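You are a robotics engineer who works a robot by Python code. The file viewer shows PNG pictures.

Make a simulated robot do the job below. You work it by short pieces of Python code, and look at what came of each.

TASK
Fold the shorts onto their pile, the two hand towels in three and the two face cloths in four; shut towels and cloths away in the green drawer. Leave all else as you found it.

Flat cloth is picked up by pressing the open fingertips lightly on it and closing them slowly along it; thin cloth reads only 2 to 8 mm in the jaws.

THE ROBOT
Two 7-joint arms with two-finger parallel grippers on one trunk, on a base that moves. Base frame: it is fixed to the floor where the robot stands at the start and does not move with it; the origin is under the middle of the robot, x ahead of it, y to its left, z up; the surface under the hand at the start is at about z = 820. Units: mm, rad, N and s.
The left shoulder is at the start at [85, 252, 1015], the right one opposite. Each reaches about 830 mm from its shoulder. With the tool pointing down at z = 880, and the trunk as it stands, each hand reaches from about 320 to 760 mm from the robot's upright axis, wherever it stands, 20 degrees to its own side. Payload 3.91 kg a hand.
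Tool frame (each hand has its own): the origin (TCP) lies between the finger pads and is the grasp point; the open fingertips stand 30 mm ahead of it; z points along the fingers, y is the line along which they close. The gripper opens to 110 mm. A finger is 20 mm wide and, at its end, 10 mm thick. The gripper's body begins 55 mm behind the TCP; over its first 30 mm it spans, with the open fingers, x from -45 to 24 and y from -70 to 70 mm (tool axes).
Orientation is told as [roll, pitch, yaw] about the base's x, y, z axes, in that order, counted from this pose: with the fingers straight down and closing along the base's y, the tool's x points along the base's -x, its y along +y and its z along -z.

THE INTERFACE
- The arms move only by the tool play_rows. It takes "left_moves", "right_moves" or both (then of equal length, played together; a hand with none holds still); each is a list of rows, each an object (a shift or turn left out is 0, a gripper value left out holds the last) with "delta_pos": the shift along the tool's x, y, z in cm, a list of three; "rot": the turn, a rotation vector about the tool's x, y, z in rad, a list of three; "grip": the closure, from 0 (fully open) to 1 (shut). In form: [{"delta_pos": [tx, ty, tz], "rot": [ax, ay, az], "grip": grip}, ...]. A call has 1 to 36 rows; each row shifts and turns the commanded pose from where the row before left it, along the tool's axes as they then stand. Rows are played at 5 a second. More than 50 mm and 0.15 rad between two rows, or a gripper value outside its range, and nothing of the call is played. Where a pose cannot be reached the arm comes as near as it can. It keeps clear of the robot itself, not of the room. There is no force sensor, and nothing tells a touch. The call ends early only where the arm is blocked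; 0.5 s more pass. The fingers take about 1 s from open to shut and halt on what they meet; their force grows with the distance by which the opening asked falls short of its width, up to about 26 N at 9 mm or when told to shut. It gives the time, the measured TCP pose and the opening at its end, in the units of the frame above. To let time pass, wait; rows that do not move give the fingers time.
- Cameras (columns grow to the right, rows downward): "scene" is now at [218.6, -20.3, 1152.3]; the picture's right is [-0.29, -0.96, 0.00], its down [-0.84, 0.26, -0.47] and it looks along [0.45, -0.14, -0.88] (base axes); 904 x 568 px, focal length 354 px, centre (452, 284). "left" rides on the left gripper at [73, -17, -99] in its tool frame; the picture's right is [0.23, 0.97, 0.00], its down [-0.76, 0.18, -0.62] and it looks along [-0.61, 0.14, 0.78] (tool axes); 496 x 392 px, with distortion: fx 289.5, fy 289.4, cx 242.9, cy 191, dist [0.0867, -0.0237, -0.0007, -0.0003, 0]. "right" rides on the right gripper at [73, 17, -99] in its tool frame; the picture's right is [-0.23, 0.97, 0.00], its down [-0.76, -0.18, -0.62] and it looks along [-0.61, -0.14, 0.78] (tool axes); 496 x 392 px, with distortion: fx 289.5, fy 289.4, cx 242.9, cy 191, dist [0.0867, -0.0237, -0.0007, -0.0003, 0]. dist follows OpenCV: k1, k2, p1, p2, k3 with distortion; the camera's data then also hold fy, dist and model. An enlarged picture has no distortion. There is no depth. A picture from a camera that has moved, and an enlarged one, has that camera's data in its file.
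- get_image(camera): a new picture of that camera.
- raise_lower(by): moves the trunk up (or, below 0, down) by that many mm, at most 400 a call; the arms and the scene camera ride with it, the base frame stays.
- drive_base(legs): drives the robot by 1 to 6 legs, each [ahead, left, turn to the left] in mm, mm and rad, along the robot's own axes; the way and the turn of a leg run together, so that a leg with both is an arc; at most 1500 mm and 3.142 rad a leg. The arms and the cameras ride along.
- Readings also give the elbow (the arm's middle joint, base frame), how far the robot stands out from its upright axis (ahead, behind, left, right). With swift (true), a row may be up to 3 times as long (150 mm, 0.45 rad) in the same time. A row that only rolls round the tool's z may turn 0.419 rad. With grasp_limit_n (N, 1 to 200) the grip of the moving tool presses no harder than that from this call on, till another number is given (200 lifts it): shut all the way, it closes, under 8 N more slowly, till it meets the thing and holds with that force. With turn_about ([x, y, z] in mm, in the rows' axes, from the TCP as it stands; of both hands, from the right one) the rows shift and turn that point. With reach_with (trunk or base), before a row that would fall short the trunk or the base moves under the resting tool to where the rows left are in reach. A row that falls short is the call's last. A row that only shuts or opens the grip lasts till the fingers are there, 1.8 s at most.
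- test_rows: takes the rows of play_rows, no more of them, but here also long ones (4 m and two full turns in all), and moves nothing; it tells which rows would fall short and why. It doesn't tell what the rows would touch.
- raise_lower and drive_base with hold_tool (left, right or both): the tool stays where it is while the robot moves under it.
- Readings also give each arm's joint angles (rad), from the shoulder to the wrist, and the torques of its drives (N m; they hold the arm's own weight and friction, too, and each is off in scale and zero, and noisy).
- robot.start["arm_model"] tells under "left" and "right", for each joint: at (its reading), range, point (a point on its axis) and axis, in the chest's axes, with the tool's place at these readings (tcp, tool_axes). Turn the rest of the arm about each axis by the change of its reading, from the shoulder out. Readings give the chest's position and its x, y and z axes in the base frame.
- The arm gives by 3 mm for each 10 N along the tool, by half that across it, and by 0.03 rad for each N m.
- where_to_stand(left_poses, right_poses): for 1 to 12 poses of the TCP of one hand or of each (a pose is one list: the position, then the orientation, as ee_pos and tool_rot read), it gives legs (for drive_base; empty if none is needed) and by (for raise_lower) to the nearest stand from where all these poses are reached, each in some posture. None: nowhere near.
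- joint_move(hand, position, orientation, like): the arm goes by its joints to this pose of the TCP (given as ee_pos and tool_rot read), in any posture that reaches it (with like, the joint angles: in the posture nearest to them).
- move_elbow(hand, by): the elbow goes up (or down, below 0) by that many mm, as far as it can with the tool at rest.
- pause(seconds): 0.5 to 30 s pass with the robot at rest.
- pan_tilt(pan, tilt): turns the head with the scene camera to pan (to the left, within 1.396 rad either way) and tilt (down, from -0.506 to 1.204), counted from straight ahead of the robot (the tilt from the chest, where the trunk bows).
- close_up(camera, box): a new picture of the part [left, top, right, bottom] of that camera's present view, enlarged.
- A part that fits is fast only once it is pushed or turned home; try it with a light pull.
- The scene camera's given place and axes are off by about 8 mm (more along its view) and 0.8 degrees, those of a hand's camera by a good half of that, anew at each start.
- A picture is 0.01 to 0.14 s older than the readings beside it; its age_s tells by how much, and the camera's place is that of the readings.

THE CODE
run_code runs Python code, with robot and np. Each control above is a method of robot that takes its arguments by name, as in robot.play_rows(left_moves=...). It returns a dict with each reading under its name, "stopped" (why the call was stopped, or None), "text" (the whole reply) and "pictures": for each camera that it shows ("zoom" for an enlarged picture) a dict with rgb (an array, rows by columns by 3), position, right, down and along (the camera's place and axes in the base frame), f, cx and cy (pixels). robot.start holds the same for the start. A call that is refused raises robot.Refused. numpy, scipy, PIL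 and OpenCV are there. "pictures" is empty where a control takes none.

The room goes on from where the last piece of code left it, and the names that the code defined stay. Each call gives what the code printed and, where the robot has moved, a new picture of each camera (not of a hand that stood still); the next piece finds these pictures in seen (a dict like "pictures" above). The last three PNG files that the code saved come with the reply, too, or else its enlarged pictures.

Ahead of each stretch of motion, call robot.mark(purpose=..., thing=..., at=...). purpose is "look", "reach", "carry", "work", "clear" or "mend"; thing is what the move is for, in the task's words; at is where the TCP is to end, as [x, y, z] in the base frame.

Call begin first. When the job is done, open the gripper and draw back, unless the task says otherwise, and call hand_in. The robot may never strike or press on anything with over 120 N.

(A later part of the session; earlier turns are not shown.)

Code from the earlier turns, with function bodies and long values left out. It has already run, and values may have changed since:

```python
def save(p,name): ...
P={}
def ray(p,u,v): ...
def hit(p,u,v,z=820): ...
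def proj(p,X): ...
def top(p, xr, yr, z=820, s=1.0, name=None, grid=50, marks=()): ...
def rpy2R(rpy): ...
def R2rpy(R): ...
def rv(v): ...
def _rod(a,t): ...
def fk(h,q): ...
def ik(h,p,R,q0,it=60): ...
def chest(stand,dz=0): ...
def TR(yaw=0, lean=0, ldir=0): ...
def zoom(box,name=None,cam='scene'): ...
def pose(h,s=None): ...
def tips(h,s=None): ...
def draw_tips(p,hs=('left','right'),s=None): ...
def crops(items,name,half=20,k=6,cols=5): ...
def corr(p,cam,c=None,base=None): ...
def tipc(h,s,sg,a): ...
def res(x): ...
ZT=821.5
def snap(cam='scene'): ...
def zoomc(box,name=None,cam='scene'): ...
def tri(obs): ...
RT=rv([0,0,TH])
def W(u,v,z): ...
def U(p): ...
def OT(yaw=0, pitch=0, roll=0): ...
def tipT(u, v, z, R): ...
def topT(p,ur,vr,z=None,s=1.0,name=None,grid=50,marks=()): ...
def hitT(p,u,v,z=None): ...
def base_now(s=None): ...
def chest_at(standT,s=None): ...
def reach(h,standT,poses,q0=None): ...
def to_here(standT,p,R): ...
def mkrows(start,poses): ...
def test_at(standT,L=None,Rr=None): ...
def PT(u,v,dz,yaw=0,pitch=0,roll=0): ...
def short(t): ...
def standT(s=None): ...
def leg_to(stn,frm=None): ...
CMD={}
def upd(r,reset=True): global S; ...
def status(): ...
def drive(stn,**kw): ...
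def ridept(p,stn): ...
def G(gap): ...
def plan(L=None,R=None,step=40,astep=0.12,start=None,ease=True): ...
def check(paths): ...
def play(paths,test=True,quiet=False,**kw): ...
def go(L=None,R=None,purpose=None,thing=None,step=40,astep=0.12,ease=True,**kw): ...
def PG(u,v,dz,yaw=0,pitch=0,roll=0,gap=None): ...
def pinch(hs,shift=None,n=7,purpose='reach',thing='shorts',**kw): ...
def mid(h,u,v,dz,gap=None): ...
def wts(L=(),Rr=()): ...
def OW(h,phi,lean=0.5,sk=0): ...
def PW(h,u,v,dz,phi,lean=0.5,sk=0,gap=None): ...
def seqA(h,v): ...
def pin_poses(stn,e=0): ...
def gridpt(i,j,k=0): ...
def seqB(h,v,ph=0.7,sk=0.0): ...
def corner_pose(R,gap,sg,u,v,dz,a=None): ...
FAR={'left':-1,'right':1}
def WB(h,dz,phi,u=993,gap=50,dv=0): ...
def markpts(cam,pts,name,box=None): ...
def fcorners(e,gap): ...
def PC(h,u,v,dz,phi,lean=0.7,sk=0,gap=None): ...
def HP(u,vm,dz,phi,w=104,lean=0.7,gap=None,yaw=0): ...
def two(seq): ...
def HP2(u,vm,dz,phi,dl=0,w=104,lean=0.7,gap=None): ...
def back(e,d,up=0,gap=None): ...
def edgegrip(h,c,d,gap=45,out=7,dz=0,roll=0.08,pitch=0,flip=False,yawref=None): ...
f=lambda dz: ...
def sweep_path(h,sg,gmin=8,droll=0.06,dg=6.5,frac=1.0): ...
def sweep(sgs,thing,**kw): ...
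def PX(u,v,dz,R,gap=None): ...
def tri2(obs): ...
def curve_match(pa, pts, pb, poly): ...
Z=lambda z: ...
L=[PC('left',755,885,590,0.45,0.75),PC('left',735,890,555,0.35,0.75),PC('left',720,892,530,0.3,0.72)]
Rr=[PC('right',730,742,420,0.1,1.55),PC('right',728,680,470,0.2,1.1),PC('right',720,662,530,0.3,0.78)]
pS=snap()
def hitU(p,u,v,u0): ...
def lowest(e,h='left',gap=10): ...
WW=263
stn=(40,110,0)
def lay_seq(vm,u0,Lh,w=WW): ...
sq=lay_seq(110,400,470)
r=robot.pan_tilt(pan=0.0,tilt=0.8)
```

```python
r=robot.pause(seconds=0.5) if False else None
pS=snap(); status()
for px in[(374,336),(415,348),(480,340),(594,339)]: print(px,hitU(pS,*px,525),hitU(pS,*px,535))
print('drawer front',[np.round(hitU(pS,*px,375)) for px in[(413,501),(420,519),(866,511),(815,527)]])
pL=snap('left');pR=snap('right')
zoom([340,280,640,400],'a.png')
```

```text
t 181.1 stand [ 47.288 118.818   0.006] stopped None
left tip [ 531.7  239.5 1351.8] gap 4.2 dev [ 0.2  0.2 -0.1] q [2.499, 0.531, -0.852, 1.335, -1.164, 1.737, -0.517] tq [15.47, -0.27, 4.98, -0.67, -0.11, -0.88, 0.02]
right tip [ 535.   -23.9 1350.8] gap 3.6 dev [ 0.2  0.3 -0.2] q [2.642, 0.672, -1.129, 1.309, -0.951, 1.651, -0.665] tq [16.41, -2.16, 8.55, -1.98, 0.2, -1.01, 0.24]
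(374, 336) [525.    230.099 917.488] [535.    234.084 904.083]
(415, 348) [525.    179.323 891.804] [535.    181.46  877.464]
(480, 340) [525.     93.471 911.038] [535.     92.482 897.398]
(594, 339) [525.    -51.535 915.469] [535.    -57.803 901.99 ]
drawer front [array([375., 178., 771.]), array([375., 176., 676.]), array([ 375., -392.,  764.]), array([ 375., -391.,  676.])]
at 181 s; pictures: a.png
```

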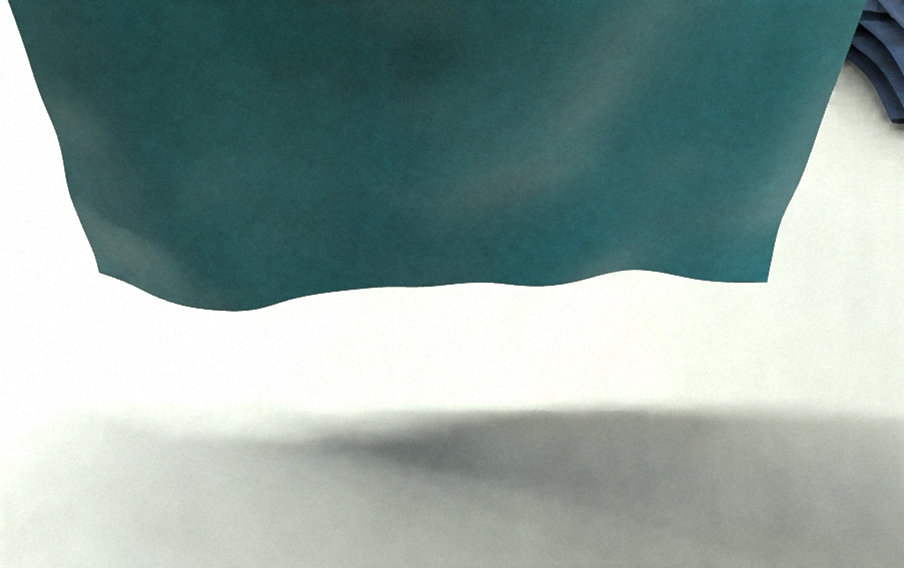

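```python
vm=118
sq=[HP(440,vm,505,0.12,WW,0.75),HP(385,vm,472,0.0,WW,0.75),HP(415,vm,445,0.05,WW,0.75),HP(520,vm,365,0.3,WW,0.75),HP(660,vm,225,0.5,WW,0.75),HP(790,vm,85,0.55,WW,0.7)]
go(*two(sq),purpose='work',thing='hand towel (teal)',step=[28,20,16,30,32,30])
pS=snap(); topT(pS,(340,900),(-150,400),z=ZT+4,s=1.5,name='t1.png');
```

```text
t 187.1 stand [ 47.189 118.824   0.006] stopped None
left tip [789.5 249.  906. ] gap 4.2 dev [-0.4 -0.4 -0.5] q [1.721, 0.433, -0.995, 1.004, -1.557, 1.025, -1.456] tq [20.64, 1.58, 7.32, 4.3, 0.26, -0.9, -0.1]
right tip [789.8 -13.  906.3] gap 3.6 dev [-0.2  0.5 -0.2] q [1.847, 0.529, -1.295, 1.028, -1.299, 0.892, -1.482] tq [24.5, 0.91, 10.96, 2.77, 0.44, -1.05, 0.17]
at 187 s; pictures: scene, right, left, t1.png
```

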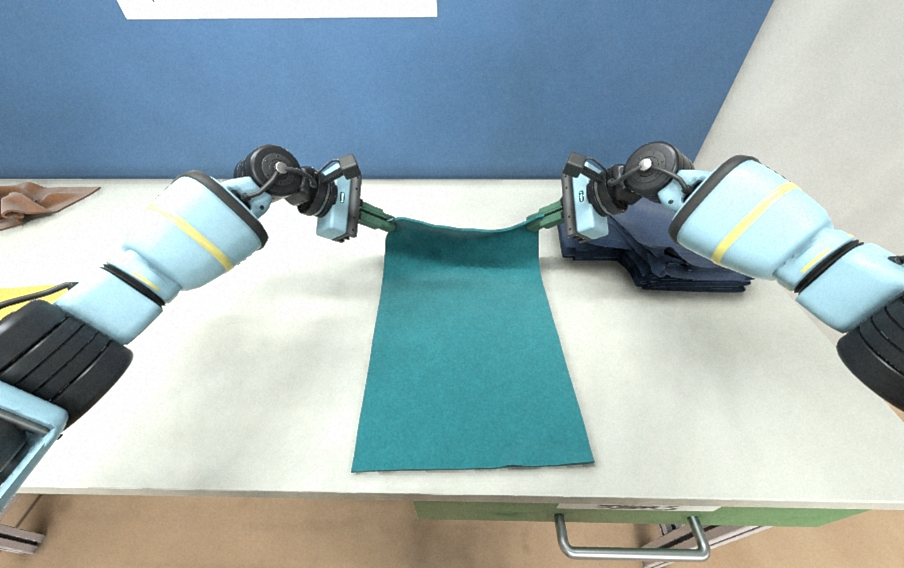

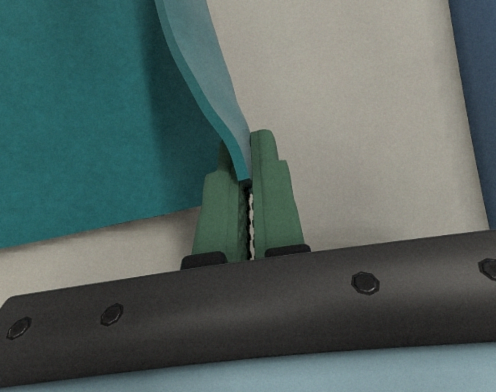

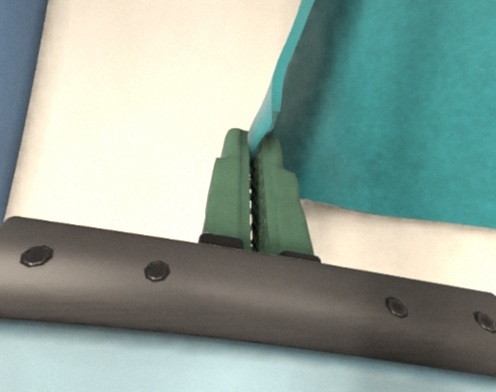

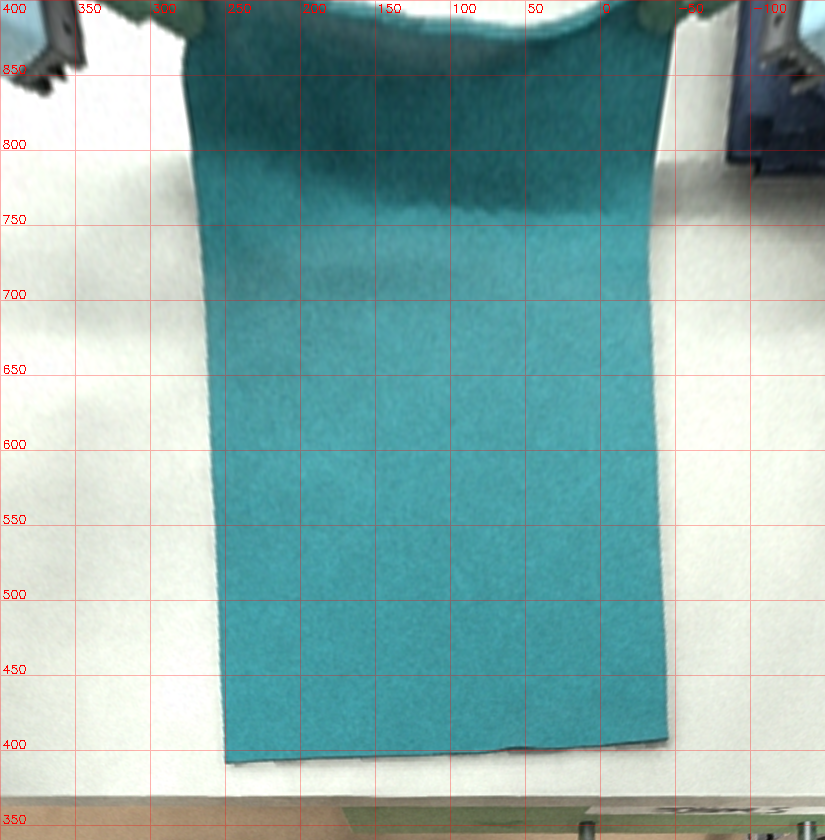

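```python
yw=0.047
sq=[HP(725,120,105,0.55,WW+3,0.7,None,yw),HP(660,118,65,0.55,WW+3,0.65,None,yw),HP(626,116.5,21,0.6,WW+3,0.6,None,yw)]
go(*two(sq),purpose='work',thing='hand towel (teal)',step=[22,22,14])
pS=snap(); topT(pS,(340,900),(-150,400),z=ZT+10,s=1.5,name='t1.png');zoom([340,240,620,416],'a.png');
```

```text
t 190.3 stand [ 47.288 118.818   0.006] stopped None
left tip [619.3 249.4 842.9] gap 4.2 dev [-0.4  0.1  0.4] q [1.421, 0.836, -1.098, 1.937, -2.108, 0.864, -0.709] tq [14.86, 2.94, 8.31, 3.41, -0.22, -0.8, -0.17]
right tip [633.  -16.5 842.6] gap 3.6 dev [ 1.  -0.3  0.2] q [1.737, 0.922, -1.482, 1.843, -1.812, 0.63, -0.881] tq [16.62, 1.6, 12.94, 2.17, 0.13, -1.17, 0.21]
at 191 s; pictures: scene, right, left, t1.png, a.png
```

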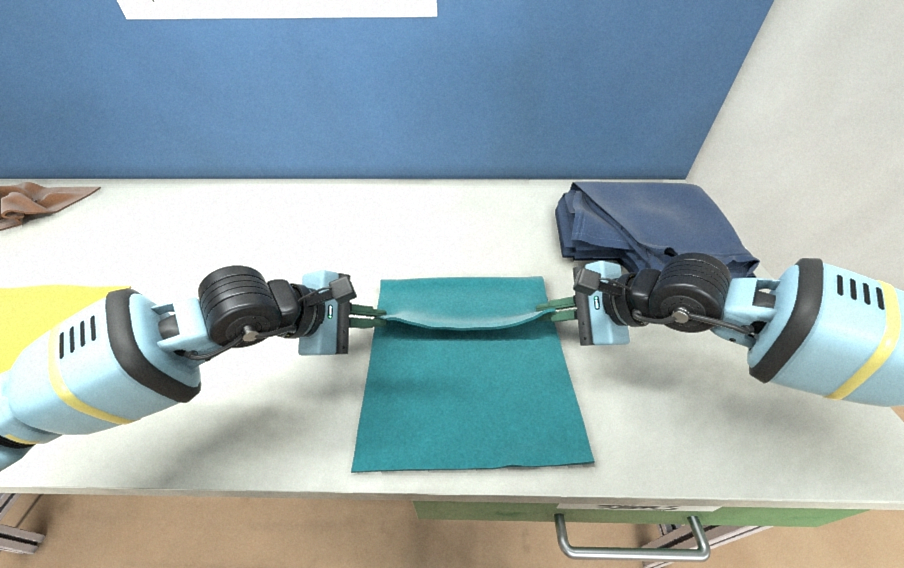

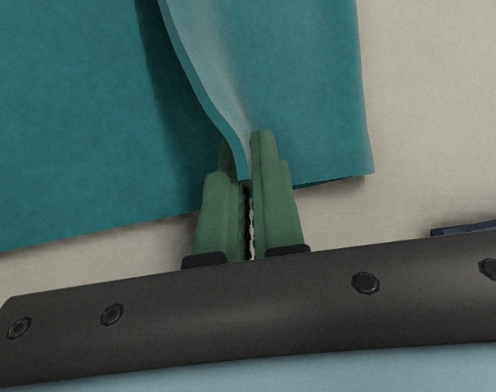

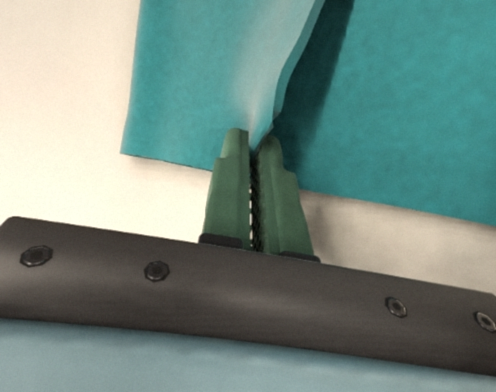

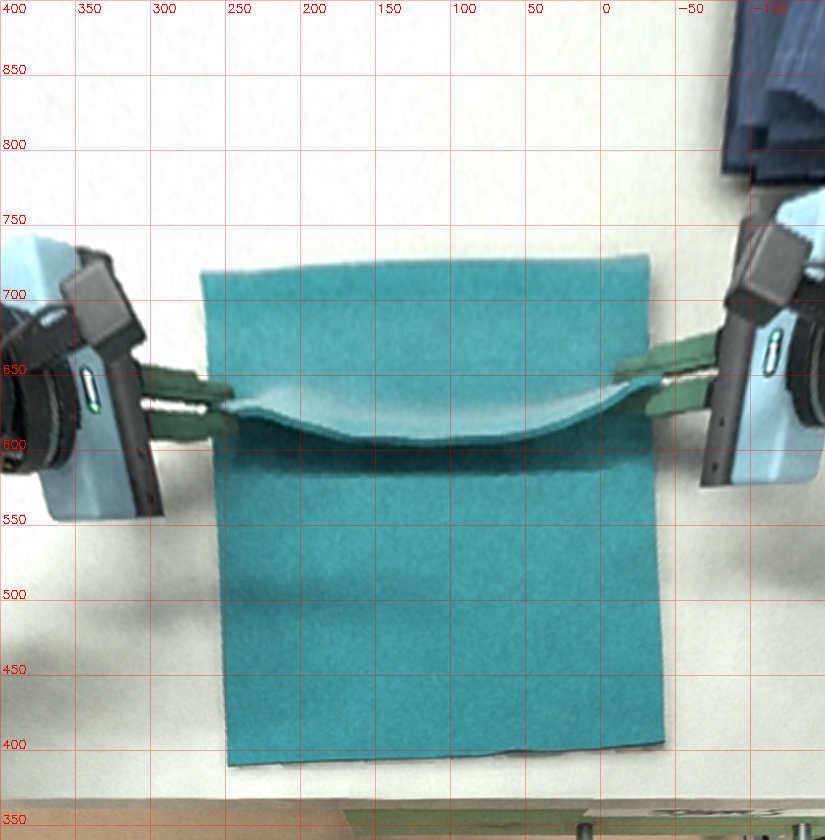

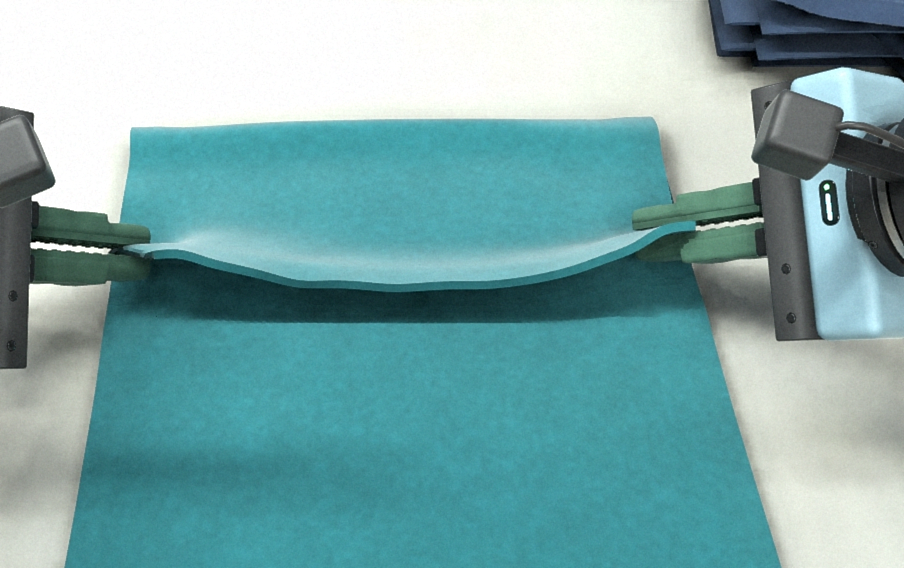

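```python
def tw(O,yaw):
    a=np.array([np.cos(yaw),np.sin(yaw)]); b=np.array([-a[1],a[0]])
    return lambda s,t:np.array(O)+a*s+b*t
def edge_pair(F,yaw,s_edge,tl,tr,dirn,dz,gap=42,out=6,roll=0.1,lean=0.45):
    """both hands at an edge across the cloth; dirn=+1: cloth lies ahead of the edge. returns poses and outer finger signs"""
    res=[];sgs={}
    for h,t in(('left',tl),('right',tr)):
        R=rv([0,0,yaw])@OW(h,dirn*roll,lean); o=F(s_edge-dirn*out,t)
        y=U(R[:,1]); sg=int(-np.sign(y[0]*dirn)); sgs[h]=sg
        res.append(corner_pose(R,gap,sg,o[0],o[1],dz))
    return res,sgs
F=tw((399.5,102.5),0.05)
b=HP(622,116.5,23,0.55,WW+3,0.6,24,yw)
def outw(e,h,d,up,gap=None,du=0):
    s=1 if h=='left' else -1
    return (e[0]+RT@np.array([du,s*d,up]),e[1],None if gap is None else G(gap))
ep,sgs=edge_pair(F,0.05,0,133,-133,1,22); print(sgs)
L=[b[0],outw(b[0],'left',42,14,28,-6),PC('left',520,285,70,0.3,0.5,0,42),ep[0]]
Rr=[b[1],outw(b[1],'right',42,14,28,-6),PC('right',530,-65,70,0.3,0.5,0,42),ep[1]]
e0,_=edge_pair(F,0.05,0,133,-133,1,0)
print(short(check(plan(L+[e0[0]],Rr+[e0[1]]))))
for ph in(-0.4,-0.25):
    sq=[HP(560,110,130,0,266,0.45,None,yw),HP(692,117,26,ph,266,0.45,None,yw)]
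    print(ph,short(check(plan(L+[e0[0]]+two(sq)[0],Rr+[e0[1]]+two(sq)[1]))))
go(L,Rr,purpose='reach',thing='hand towel (teal)',step=[8,16,35,30])
pS=snap(); topT(pS,(340,900),(-150,400),z=ZT+8,s=1.5,name='t1.png')
markpts('left',fcorners(e0[0],42),'a.png',[110,30,410,267]);markpts('right',fcorners(e0[1],42),'b.png',[110,30,410,267]);
```

```text
{'left': 1, 'right': -1}
every row is in reach
-0.4 left hand would fall short: row 21 (row 21: the arm is stretched; short by 5.0 mm and 0.0 rad; the last pose is in reach with the  | right hand would fall short: row 21 (row 21: the arm is stretched; short by 24.0 mm and 0.035 rad; the last pose is in reach with 
-0.25 every row is in reach
t 193.6 stand [ 47.288 118.818   0.006] stopped None
left tip [407.8 227.  850.1] gap 42.0 dev [0.1 0.  0.1] q [1.504, 0.888, -1.192, 2.431, -1.92, 1.319, -0.108] tq [11.27, 2.84, 6.57, 2.6, -0.08, -0.67, -0.12]
right tip [420.  -20.7 850.1] gap 41.4 dev [-0.2 -0.1  0.2] q [1.847, 1.082, -1.546, 2.386, -1.726, 1.068, -0.342] tq [12.24, 1.29, 10.64, 2.15, 0.21, -0.78, 0.2]
at 194 s; pictures: scene, right, left, t1.png, a.png, b.png
```

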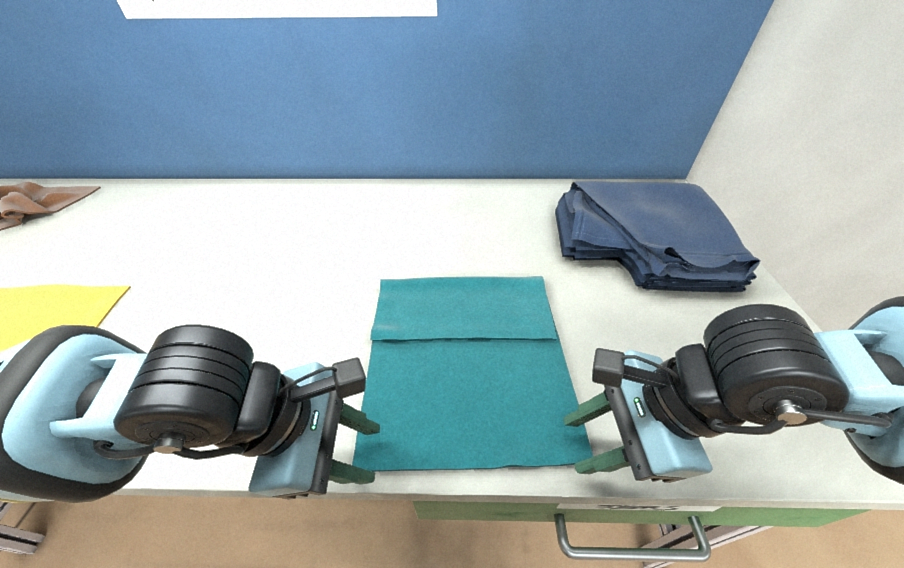

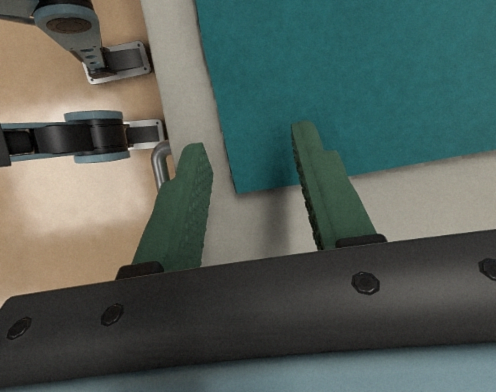

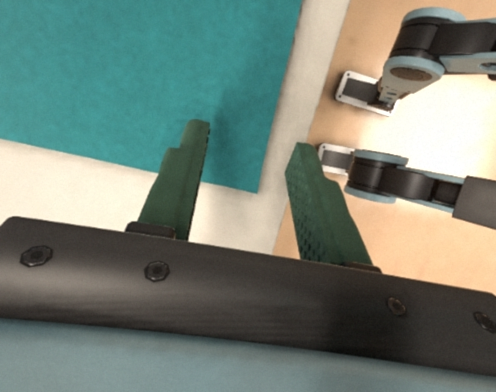

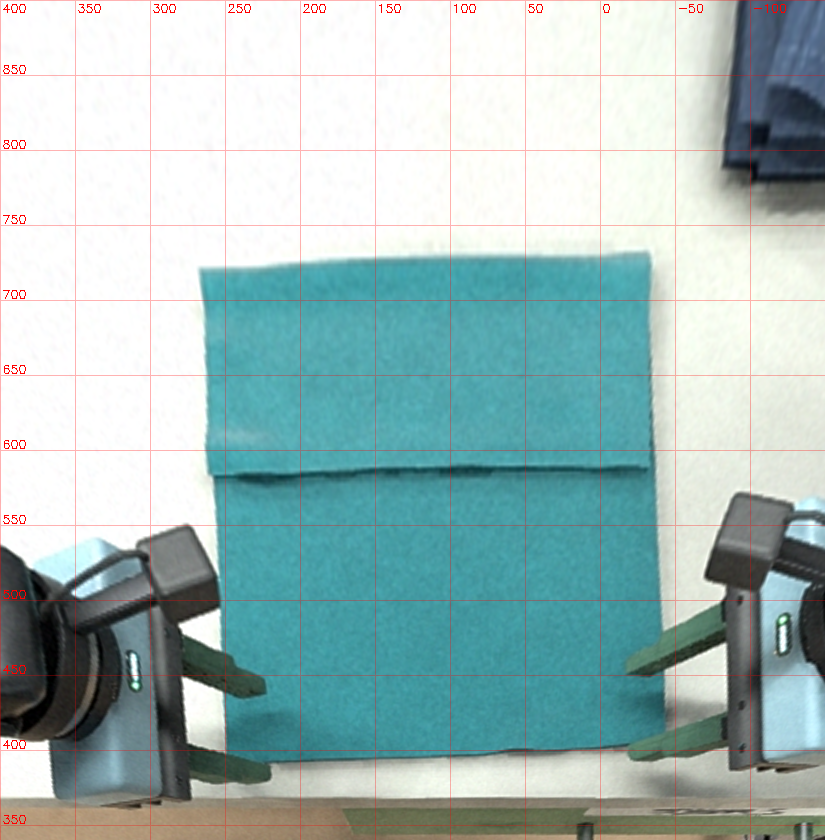

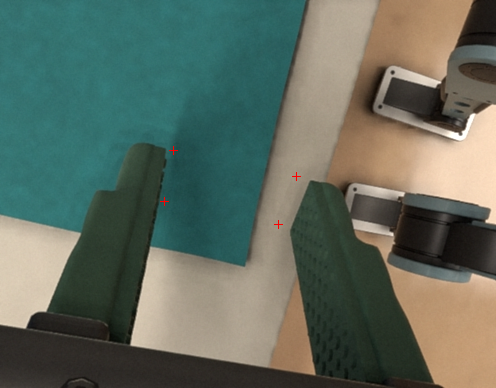

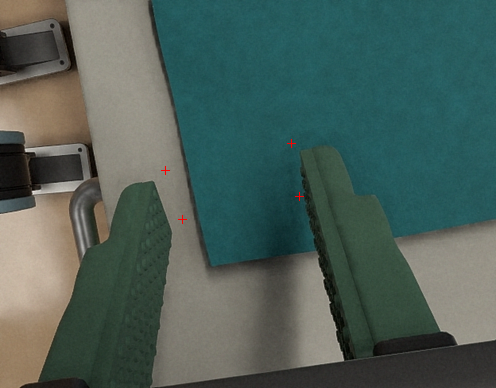

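```python
def touch(fs,thing,want=1.8,z0={'left':-0.8,'right':-2.5}):
    # fs: hand -> function of dz giving the pose
    z={h:z0[h] for h in fs}
    go(L=[fs['left'](7),fs['left'](z['left'])] if 'left' in fs else None,R=[fs['right'](7),fs['right'](z['right'])] if 'right' in fs else None,purpose='reach',thing=thing,step=[11,5],quiet=True)
    for k in range(3):
        dev={h:(pose(h)[0]-CMD[h][0])[2] for h in fs}; print('give',dev)
        bad=[h for h in fs if dev[h]<0.9 or dev[h]>4]
        if not bad: break
        for h in bad: z[h]+=dev[h]-want if dev[h]>0.45 else -2.2
        go(L=[fs['left'](z['left'])] if 'left' in bad else None,R=[fs['right'](z['right'])] if 'right' in bad else None,step=4,ease=False,quiet=True)
    print(z)
touch({'left':lambda dz:edge_pair(F,0.05,0,135,-135,1,dz,out=5)[0][0],'right':lambda dz:edge_pair(F,0.05,0,135,-135,1,dz,out=6)[0][1]},'hand towel (teal)')
sweep(sgs,'hand towel (teal)',dg=9)
zoom([130,60,390,265],'a.png','left');zoom([130,60,390,265],'b.png','right');
```

```text
give {'left': np.float64(0.19711454488276559), 'right': np.float64(1.1971145448827656)}
give {'left': np.float64(1.897114544882811), 'right': np.float64(1.1971145448827656)}
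{'left': -3.0, 'right': -2.5}
t 197.4 stand [ 47.288 118.818   0.006] stopped None
left tip [425.6 230.  827.1] gap 4.2 dev [0.1 0.2 0.7] q [1.447, 0.895, -1.22, 2.393, -2.044, 1.264, -0.162] tq [9.95, 4.21, 5.64, 2.6, -0.18, -0.25, -0.02]
right tip [437.1 -21.8 827.6] gap 3.6 dev [0.2 0.  0.8] q [1.808, 1.07, -1.59, 2.344, -1.838, 1.004, -0.367] tq [11.31, 1.62, 9.78, 2.8, 0.07, -0.56, 0.19]
at 197 s; pictures: scene, right, left, a.png, b.png
```

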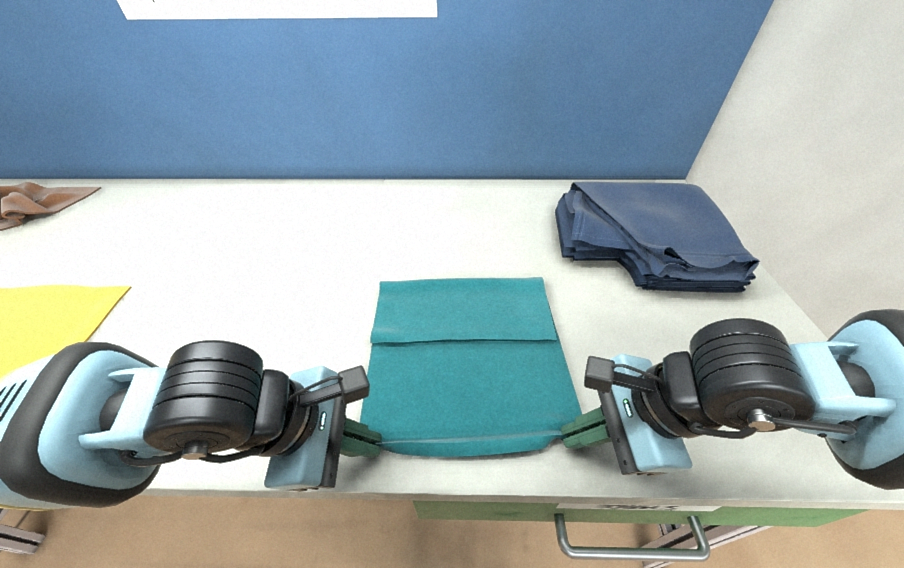

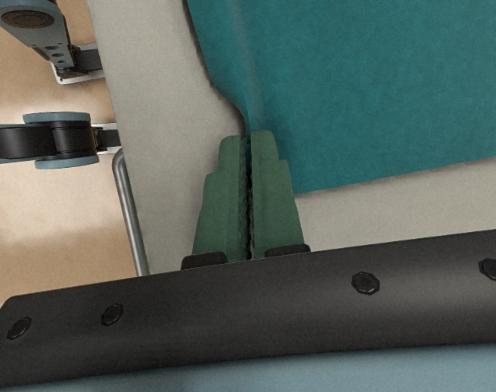

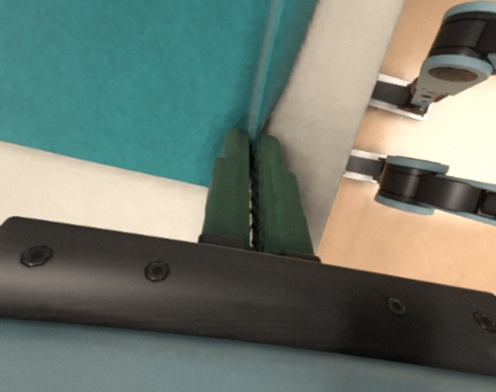

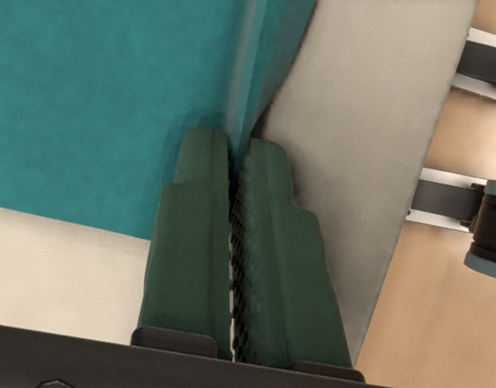

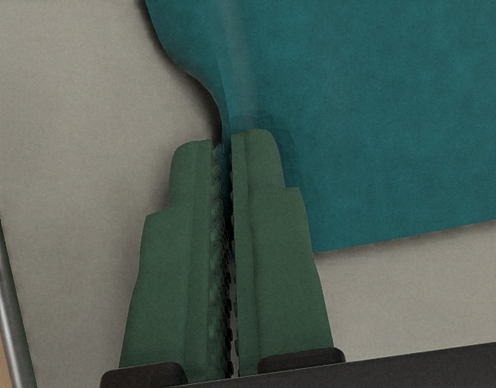

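```python
zoom([330,400,630,490],'c.png')
pl,pr=[U(CMD[h][0]+CMD[h][1][:,2]*30) for h in('left','right')]; WP=np.linalg.norm(pl-pr); print(WP,(pl+pr)/2)
def HF(F,yaw,s,t,dz,phi,w,lean=0.45,gap=None):
    c=F(s,t); return HP(c[0],c[1],dz,phi,w,lean,gap,yaw)
sq=[HF(F,0.05,42,0,40,0.15,WP+1),HF(F,0.05,85,0,100,0.12,WP+3)]
go(*two(sq),purpose='work',thing='hand towel (teal)',step=[14,24])
zoom([130,60,390,265],'a.png','left');zoom([130,60,390,265],'b.png','right');
```

```text
251.9935381874805 [431.109 104.082 826.6  ]
t 199.4 stand [ 47.288 118.818   0.006] stopped None
left tip [478.1 233.4 921.7] gap 4.2 dev [ 0.1 -0.6  0.2] q [1.682, 0.829, -1.087, 2.225, -1.686, 1.408, -0.241] tq [13.1, 3.07, 7.16, 1.91, -0.31, -0.21, -0.07]
right tip [490.8 -20.7 922.3] gap 3.3 dev [ 0.1 -0.2  0.8] q [1.998, 0.993, -1.449, 2.164, -1.475, 1.187, -0.489] tq [15.55, 1.29, 11.9, -0.5, 0.0, -0.16, 0.18]
at 199 s; pictures: scene, right, left, c.png, a.png, b.png
```

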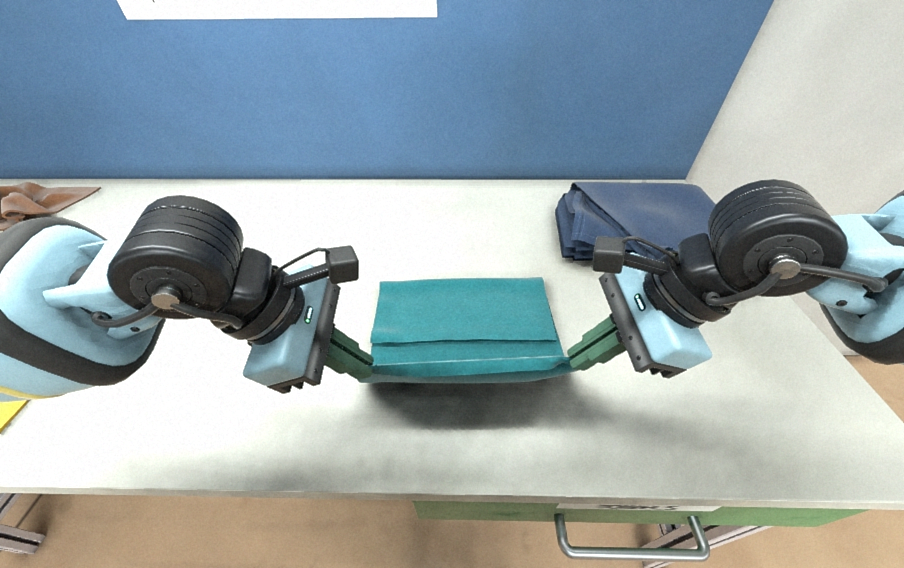

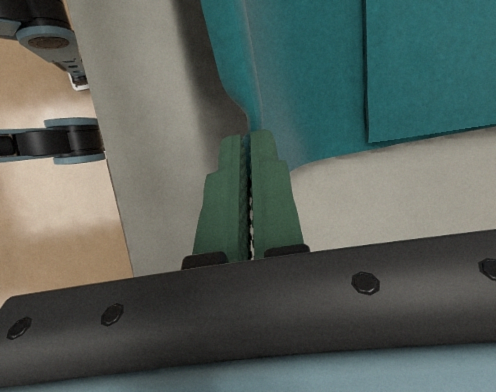

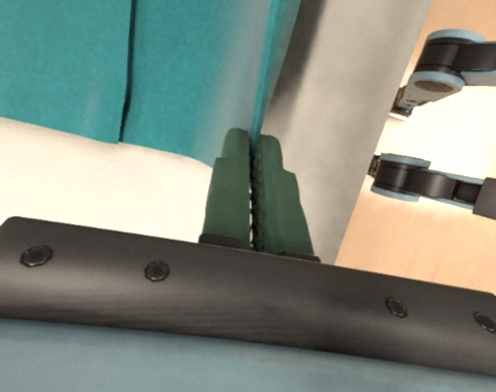

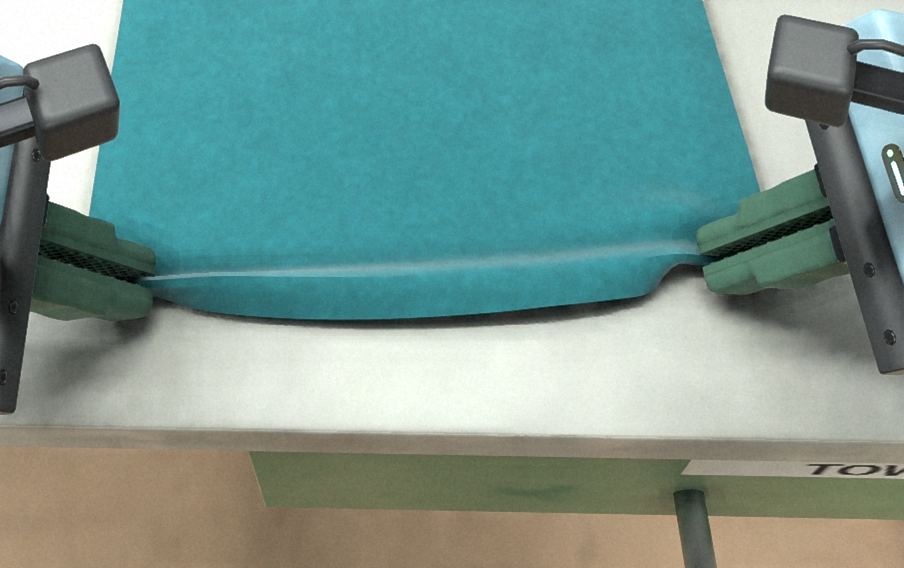

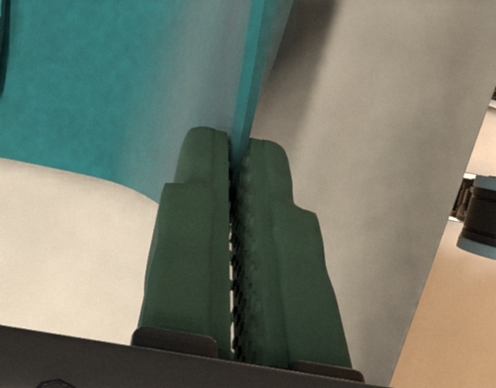

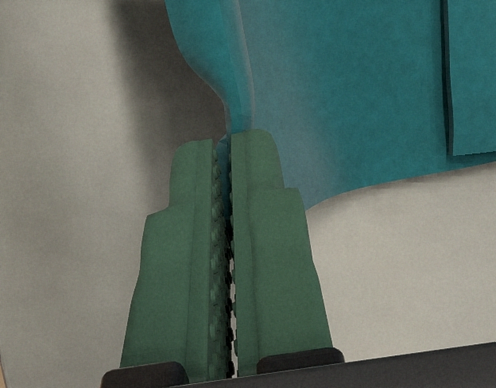

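```python
sq=[HF(F,0.05,165,0,122,0.0,WP+3),HF(F,0.05,242,0,88,-0.15,WP+3),HF(F,0.05,282,0,29,-0.25,WP+3)]
go(*two(sq),purpose='work',thing='hand towel (teal)',step=[24,24,16])
pS=snap(); topT(pS,(450,850),(-150,400),z=ZT+14,s=1.5,name='t1.png');zoom([340,240,620,416],'a.png');
```

```text
t 202.6 stand [ 47.288 118.818   0.006] stopped None
left tip [674.6 243.7 850.5] gap 3.9 dev [-0.3 -0.3  0. ] q [1.799, 0.312, -1.141, 0.857, -1.484, 1.613, -0.974] tq [20.63, 1.33, 5.86, 3.59, 0.24, -0.12, -0.02]
right tip [687.7 -10.3 850.2] gap 3.0 dev [ 0.1  0.5 -0.3] q [1.939, 0.274, -1.464, 0.644, -1.206, 1.585, -1.208] tq [24.99, 0.61, 8.14, 1.43, 0.46, -0.13, 0.21]
at 203 s; pictures: scene, right, left, t1.png, a.png
```

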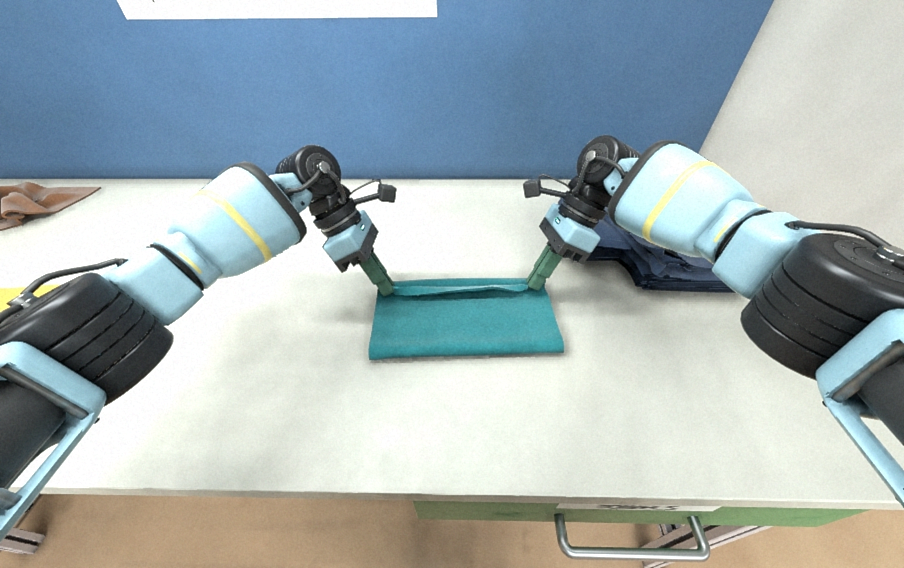

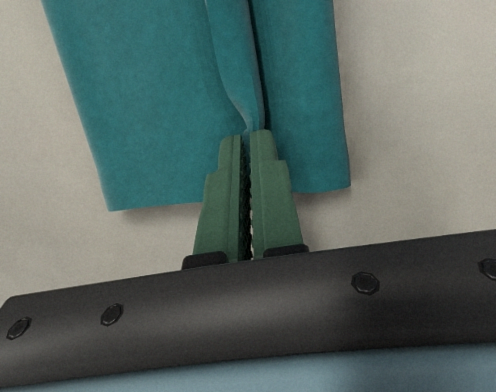

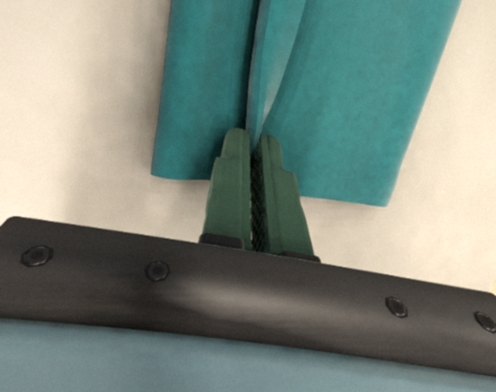

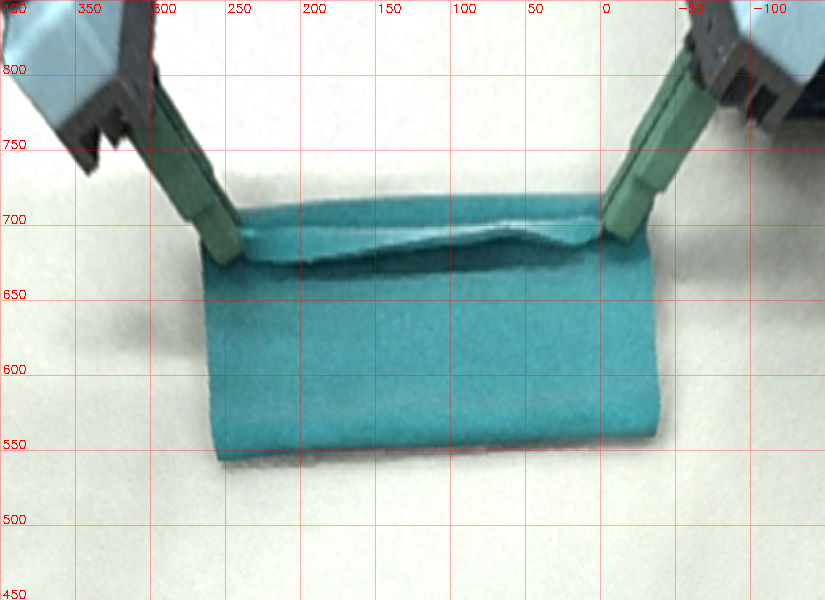

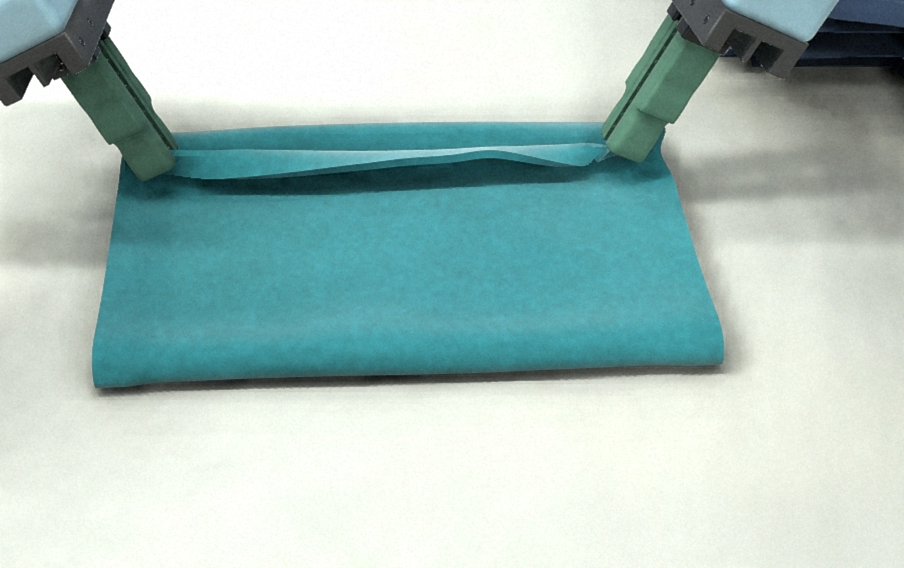

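```python
sq=[HF(F,0.05,296,0,30,-0.15,WP+3,0.45,30),HF(F,0.05,316,0,42,0.0,WP+12,0.45,40),HF(F,0.05,290,0,130,0.2,WP+170,0.45,45)]
go(*two(sq),purpose='clear',thing='hand towel (teal)',step=[7,12,35])
pS=snap(); topT(pS,(450,850),(-150,400),z=ZT+14,s=1.5,name='t1.png');zoom([340,240,620,416],'a.png');
```

```text
t 205.1 stand [ 47.288 118.818   0.006] stopped None
left tip [677.7 328.1 951.8] gap 45.3 dev [-0.8  0.4  0.3] q [1.833, 0.705, -1.061, 1.436, -1.583, 1.449, -0.904] tq [18.16, 1.35, 8.01, 2.19, 0.13, -0.51, -0.05]
right tip [700.  -94.2 951.8] gap 45.0 dev [ 0.4 -0.5  0.3] q [2.061, 0.723, -1.426, 1.264, -1.307, 1.318, -1.141] tq [22.0, 0.05, 11.5, 0.2, 0.29, -0.58, 0.19]
at 205 s; pictures: scene, right, left, t1.png, a.png
```

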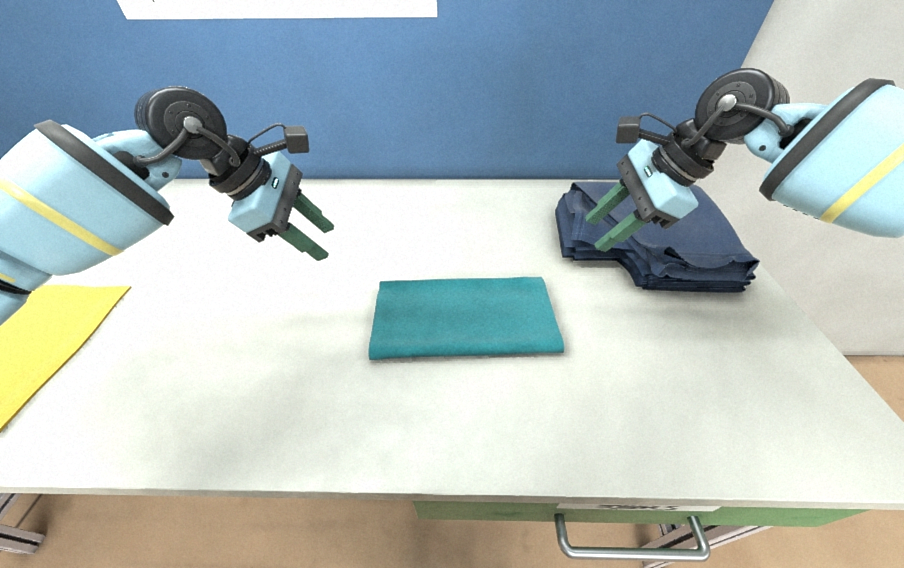

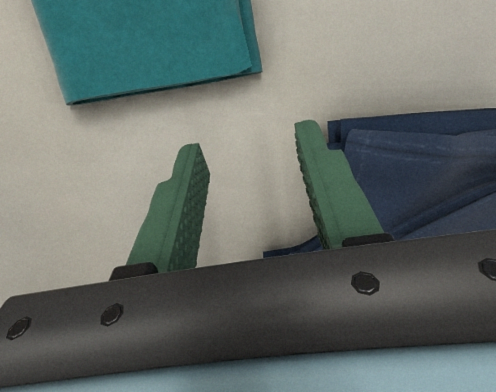

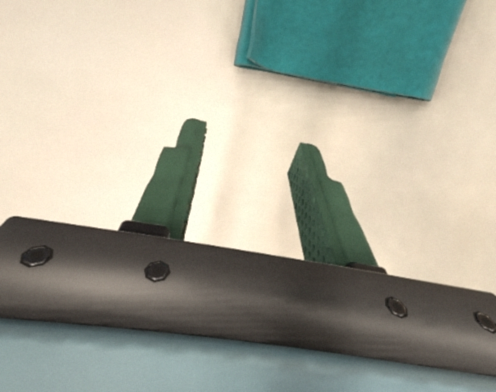

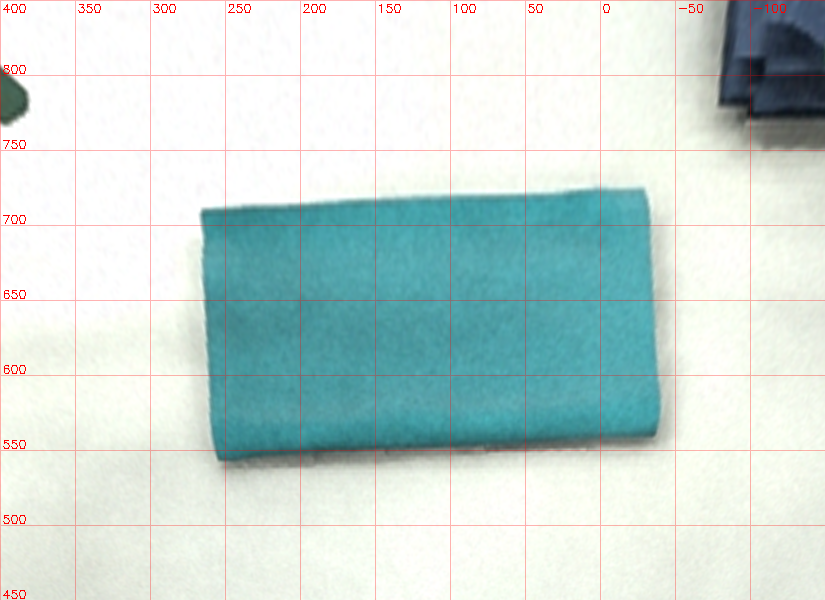

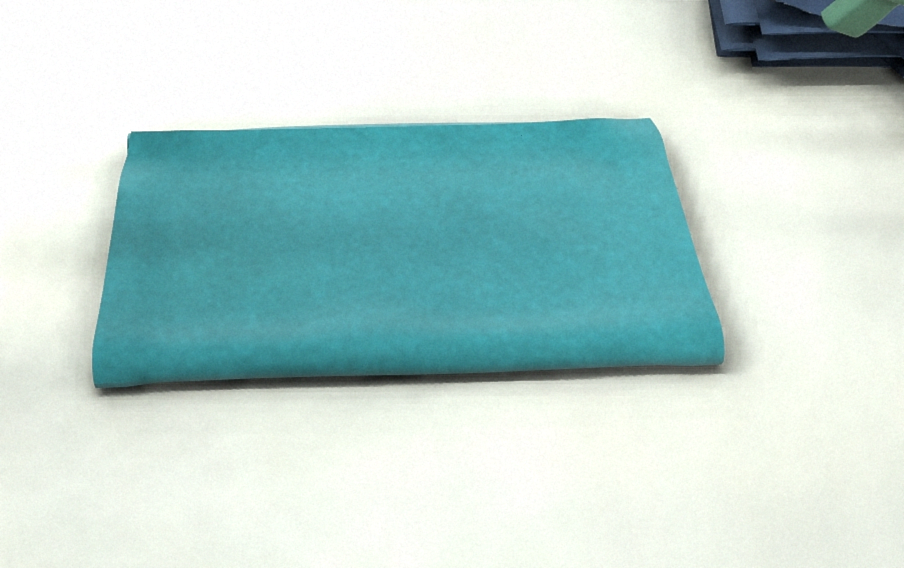

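```python
b0=P['brown0']
for n,px,z in[('far right corner',(823,153),4),('far left',(195,138),4),('hump',(420,110),25),('edge',(700,328),4),('edge2',(590,362),10),('c3',(567,398),4),('c4',(388,458),8),('c5',(280,540),4),('c6',(197,532),4),('c7',(137,493),4),('leftedge',(160,265),4)]:
    print(n,np.round(hitT(b0,*px,ZT+z)))
topT(b0,(720,1130),(950,1430),z=ZT+4,s=2,name='t1.png');
```

```text
far right corner [1067. 1054.  826.]
far left [1053. 1338.  826.]
hump [1054. 1227.  846.]
edge [ 948. 1077.  826.]
edge2 [ 918. 1111.  832.]
c3 [ 903. 1116.  826.]
c4 [ 862. 1169.  830.]
c5 [ 823. 1194.  826.]
c6 [ 824. 1225.  826.]
c7 [ 840. 1255.  826.]
leftedge [ 966. 1310.  826.]
at 205 s; pictures: t1.png
```

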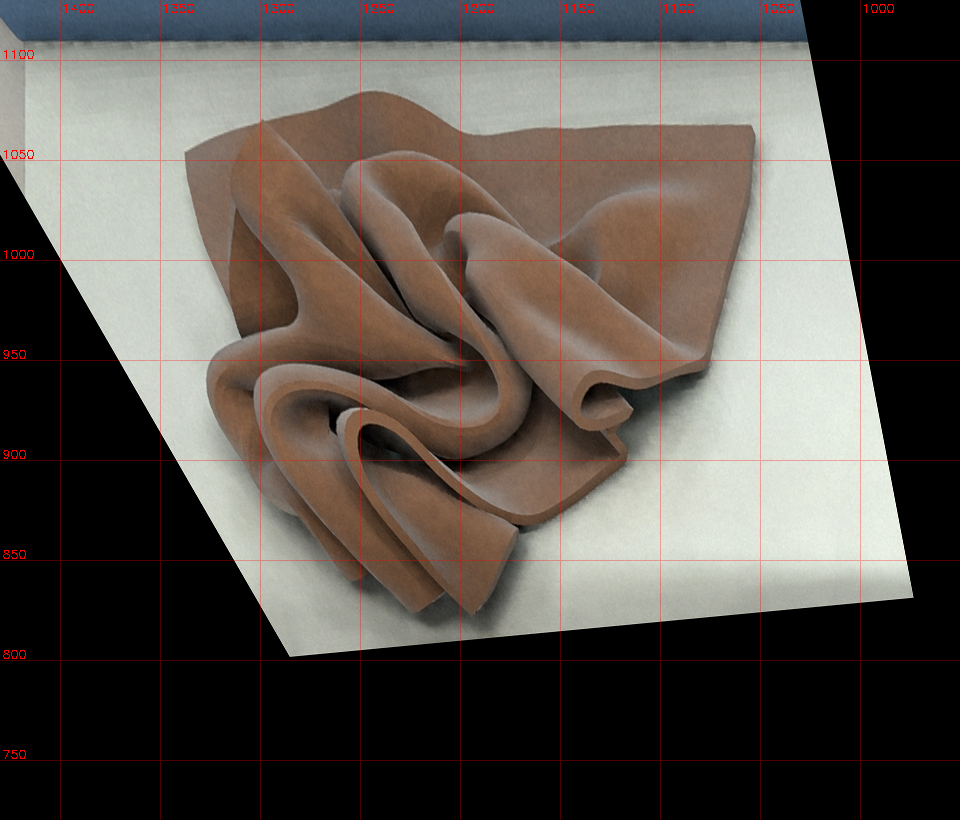

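```python
cz2=corr(P['z2'],'scene')
print(tri2([(cz2,574,98),(b0,296,122)]),tri2([(cz2,732,187),(b0,823,153)]))
a=standT()
for i,j in((3,12),(3,13),(3,14),(4,12),(4,13)):
    g=gridpt(i,j); w=wts(*pin_poses(g,10)); print(np.round(g),w)
CB={'left':np.array([1053,1338.]),'right':np.array([1067,1054.])}
def cornergrip(h,c,sk,dz,gap=44,out=7,roll=0.09,lean=0.8):
    R=OW(h,-roll,lean,sk); sg=FAR[h]; y=U(R[:,1])[:2]; y/=np.linalg.norm(y); o=np.array(c[:2])+sg*y*out
    return corner_pose(R,gap,sg,o[0],o[1],dz)
for stn in[(300,1075,0),(285,1075,0),(275,1075,0),(275,1075,0.1)]:
    L=[cornergrip('left',CB['left'],0.785,90),cornergrip('left',CB['left'],0.785,0)]; Rr=[cornergrip('right',CB['right'],0.785,90),cornergrip('right',CB['right'],0.785,0)]
    print(stn,short(test_at(stn,L,Rr)),reach('left',stn,[e[:2] for e in L])[1],reach('right',stn,[e[:2] for e in Rr])[1])
```

```text
(array([ 949.3, 1216.5,  908. ]), [array([ 2.6, -2.4]), array([-3.5, 10.7])]) (array([1063.8, 1054.1,  825.2]), [array([ 1.5, -1.3]), array([-1.3,  5.1])])
[ 267. 1020.    0.] (array([ 266.884, 1020.152,    0.006]), 0.0)
[ 266. 1095.    0.] (array([ 266.434, 1095.151,    0.006]), 0.0)
[ 266. 1170.    0.] None
[ 342. 1021.    0.] None
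[ 341. 1096.    0.] None
(300, 1075, 0) every row is in reach (np.float64(0.0), [1.61, 0.56, -0.95, 0.92, -1.55, 0.98, -0.69], [641.0, 1488.0, 991.0]) (np.float64(0.0), [1.84, 0.18, -1.49, 0.78, -1.45, 0.67, -0.31], [694.0, 799.0, 1033.0])
(285, 1075, 0) every row is in reach (np.float64(0.0), [1.65, 0.49, -0.94, 0.78, -1.53, 1.0, -0.77], [639.0, 1468.0, 998.0]) (np.float64(0.1), [1.83, 0.09, -1.44, 0.6, -1.38, 0.7, -0.46], [680.0, 826.0, 1033.0])
(275, 1075, 0) every row is in reach (np.float64(0.1), [1.68, 0.44, -0.93, 0.67, -1.52, 1.01, -0.83], [638.0, 1453.0, 1005.0]) (np.float64(0.1), [1.84, 0.0, -1.39, 0.41, -1.33, 0.74, -0.6], [670.0, 856.0, 1036.0])
(275, 1075, 0.1) left hand would fall short: row 2 (row 2: the arm is stretched; short by 28.0 mm and 0.0 rad; the last pose is in reach with the t (np.float64(7.1), [1.84, 0.11, -0.89, 0.12, -1.47, 1.04, -1.14], [644.0, 1384.0, 1051.0]) (np.float64(0.0), [1.84, 0.29, -1.48, 0.79, -1.43, 0.66, -0.32], [693.0, 801.0, 1034.0])
at 205 s; pictures: scene
```

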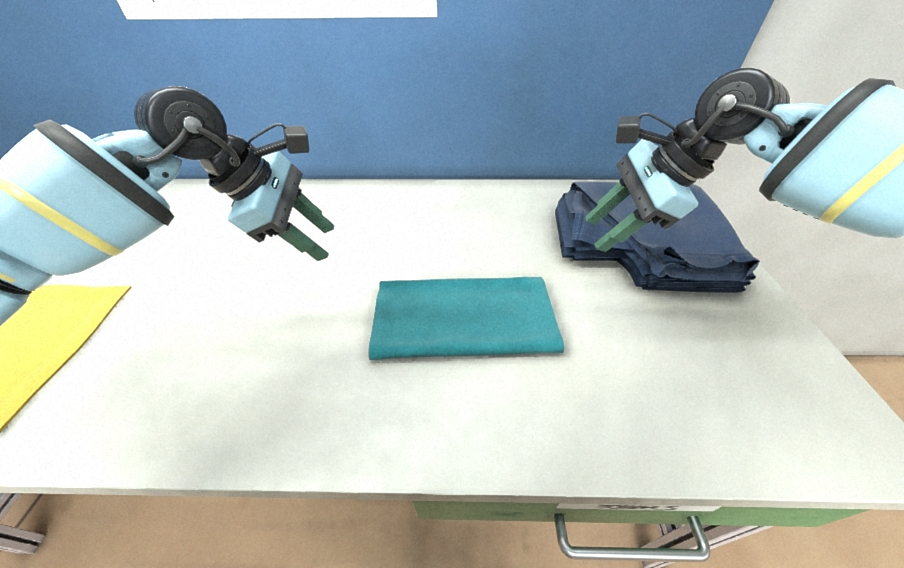

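```python
stn=(286,1068,0)
robot.mark(purpose="reach", thing="hand towel (brown)", at=ridept(pose('left')[0],stn).tolist())
drive(stn)
pS=snap(); topT(pS,(720,1130),(950,1430),z=ZT+4,s=2,name='t1.png');
```

```text
t 214.0 stand [ 291.955 1084.472    0.002] stopped None
left tip [ 920.9 1285.7  951.2] gap 45.3 dev [0. 0. 0.] q [1.833, 0.703, -1.063, 1.431, -1.585, 1.449, -0.906] tq [18.24, 1.69, 8.49, 2.79, 0.11, -0.53, -0.01]
right tip [940.6 864.1 951.9] gap 45.0 dev [0. 0. 0.] q [2.061, 0.723, -1.426, 1.264, -1.307, 1.318, -1.141] tq [21.63, 0.33, 12.28, 0.8, 0.38, -0.72, 0.17]
at 214 s; pictures: scene, right, left, t1.png
```

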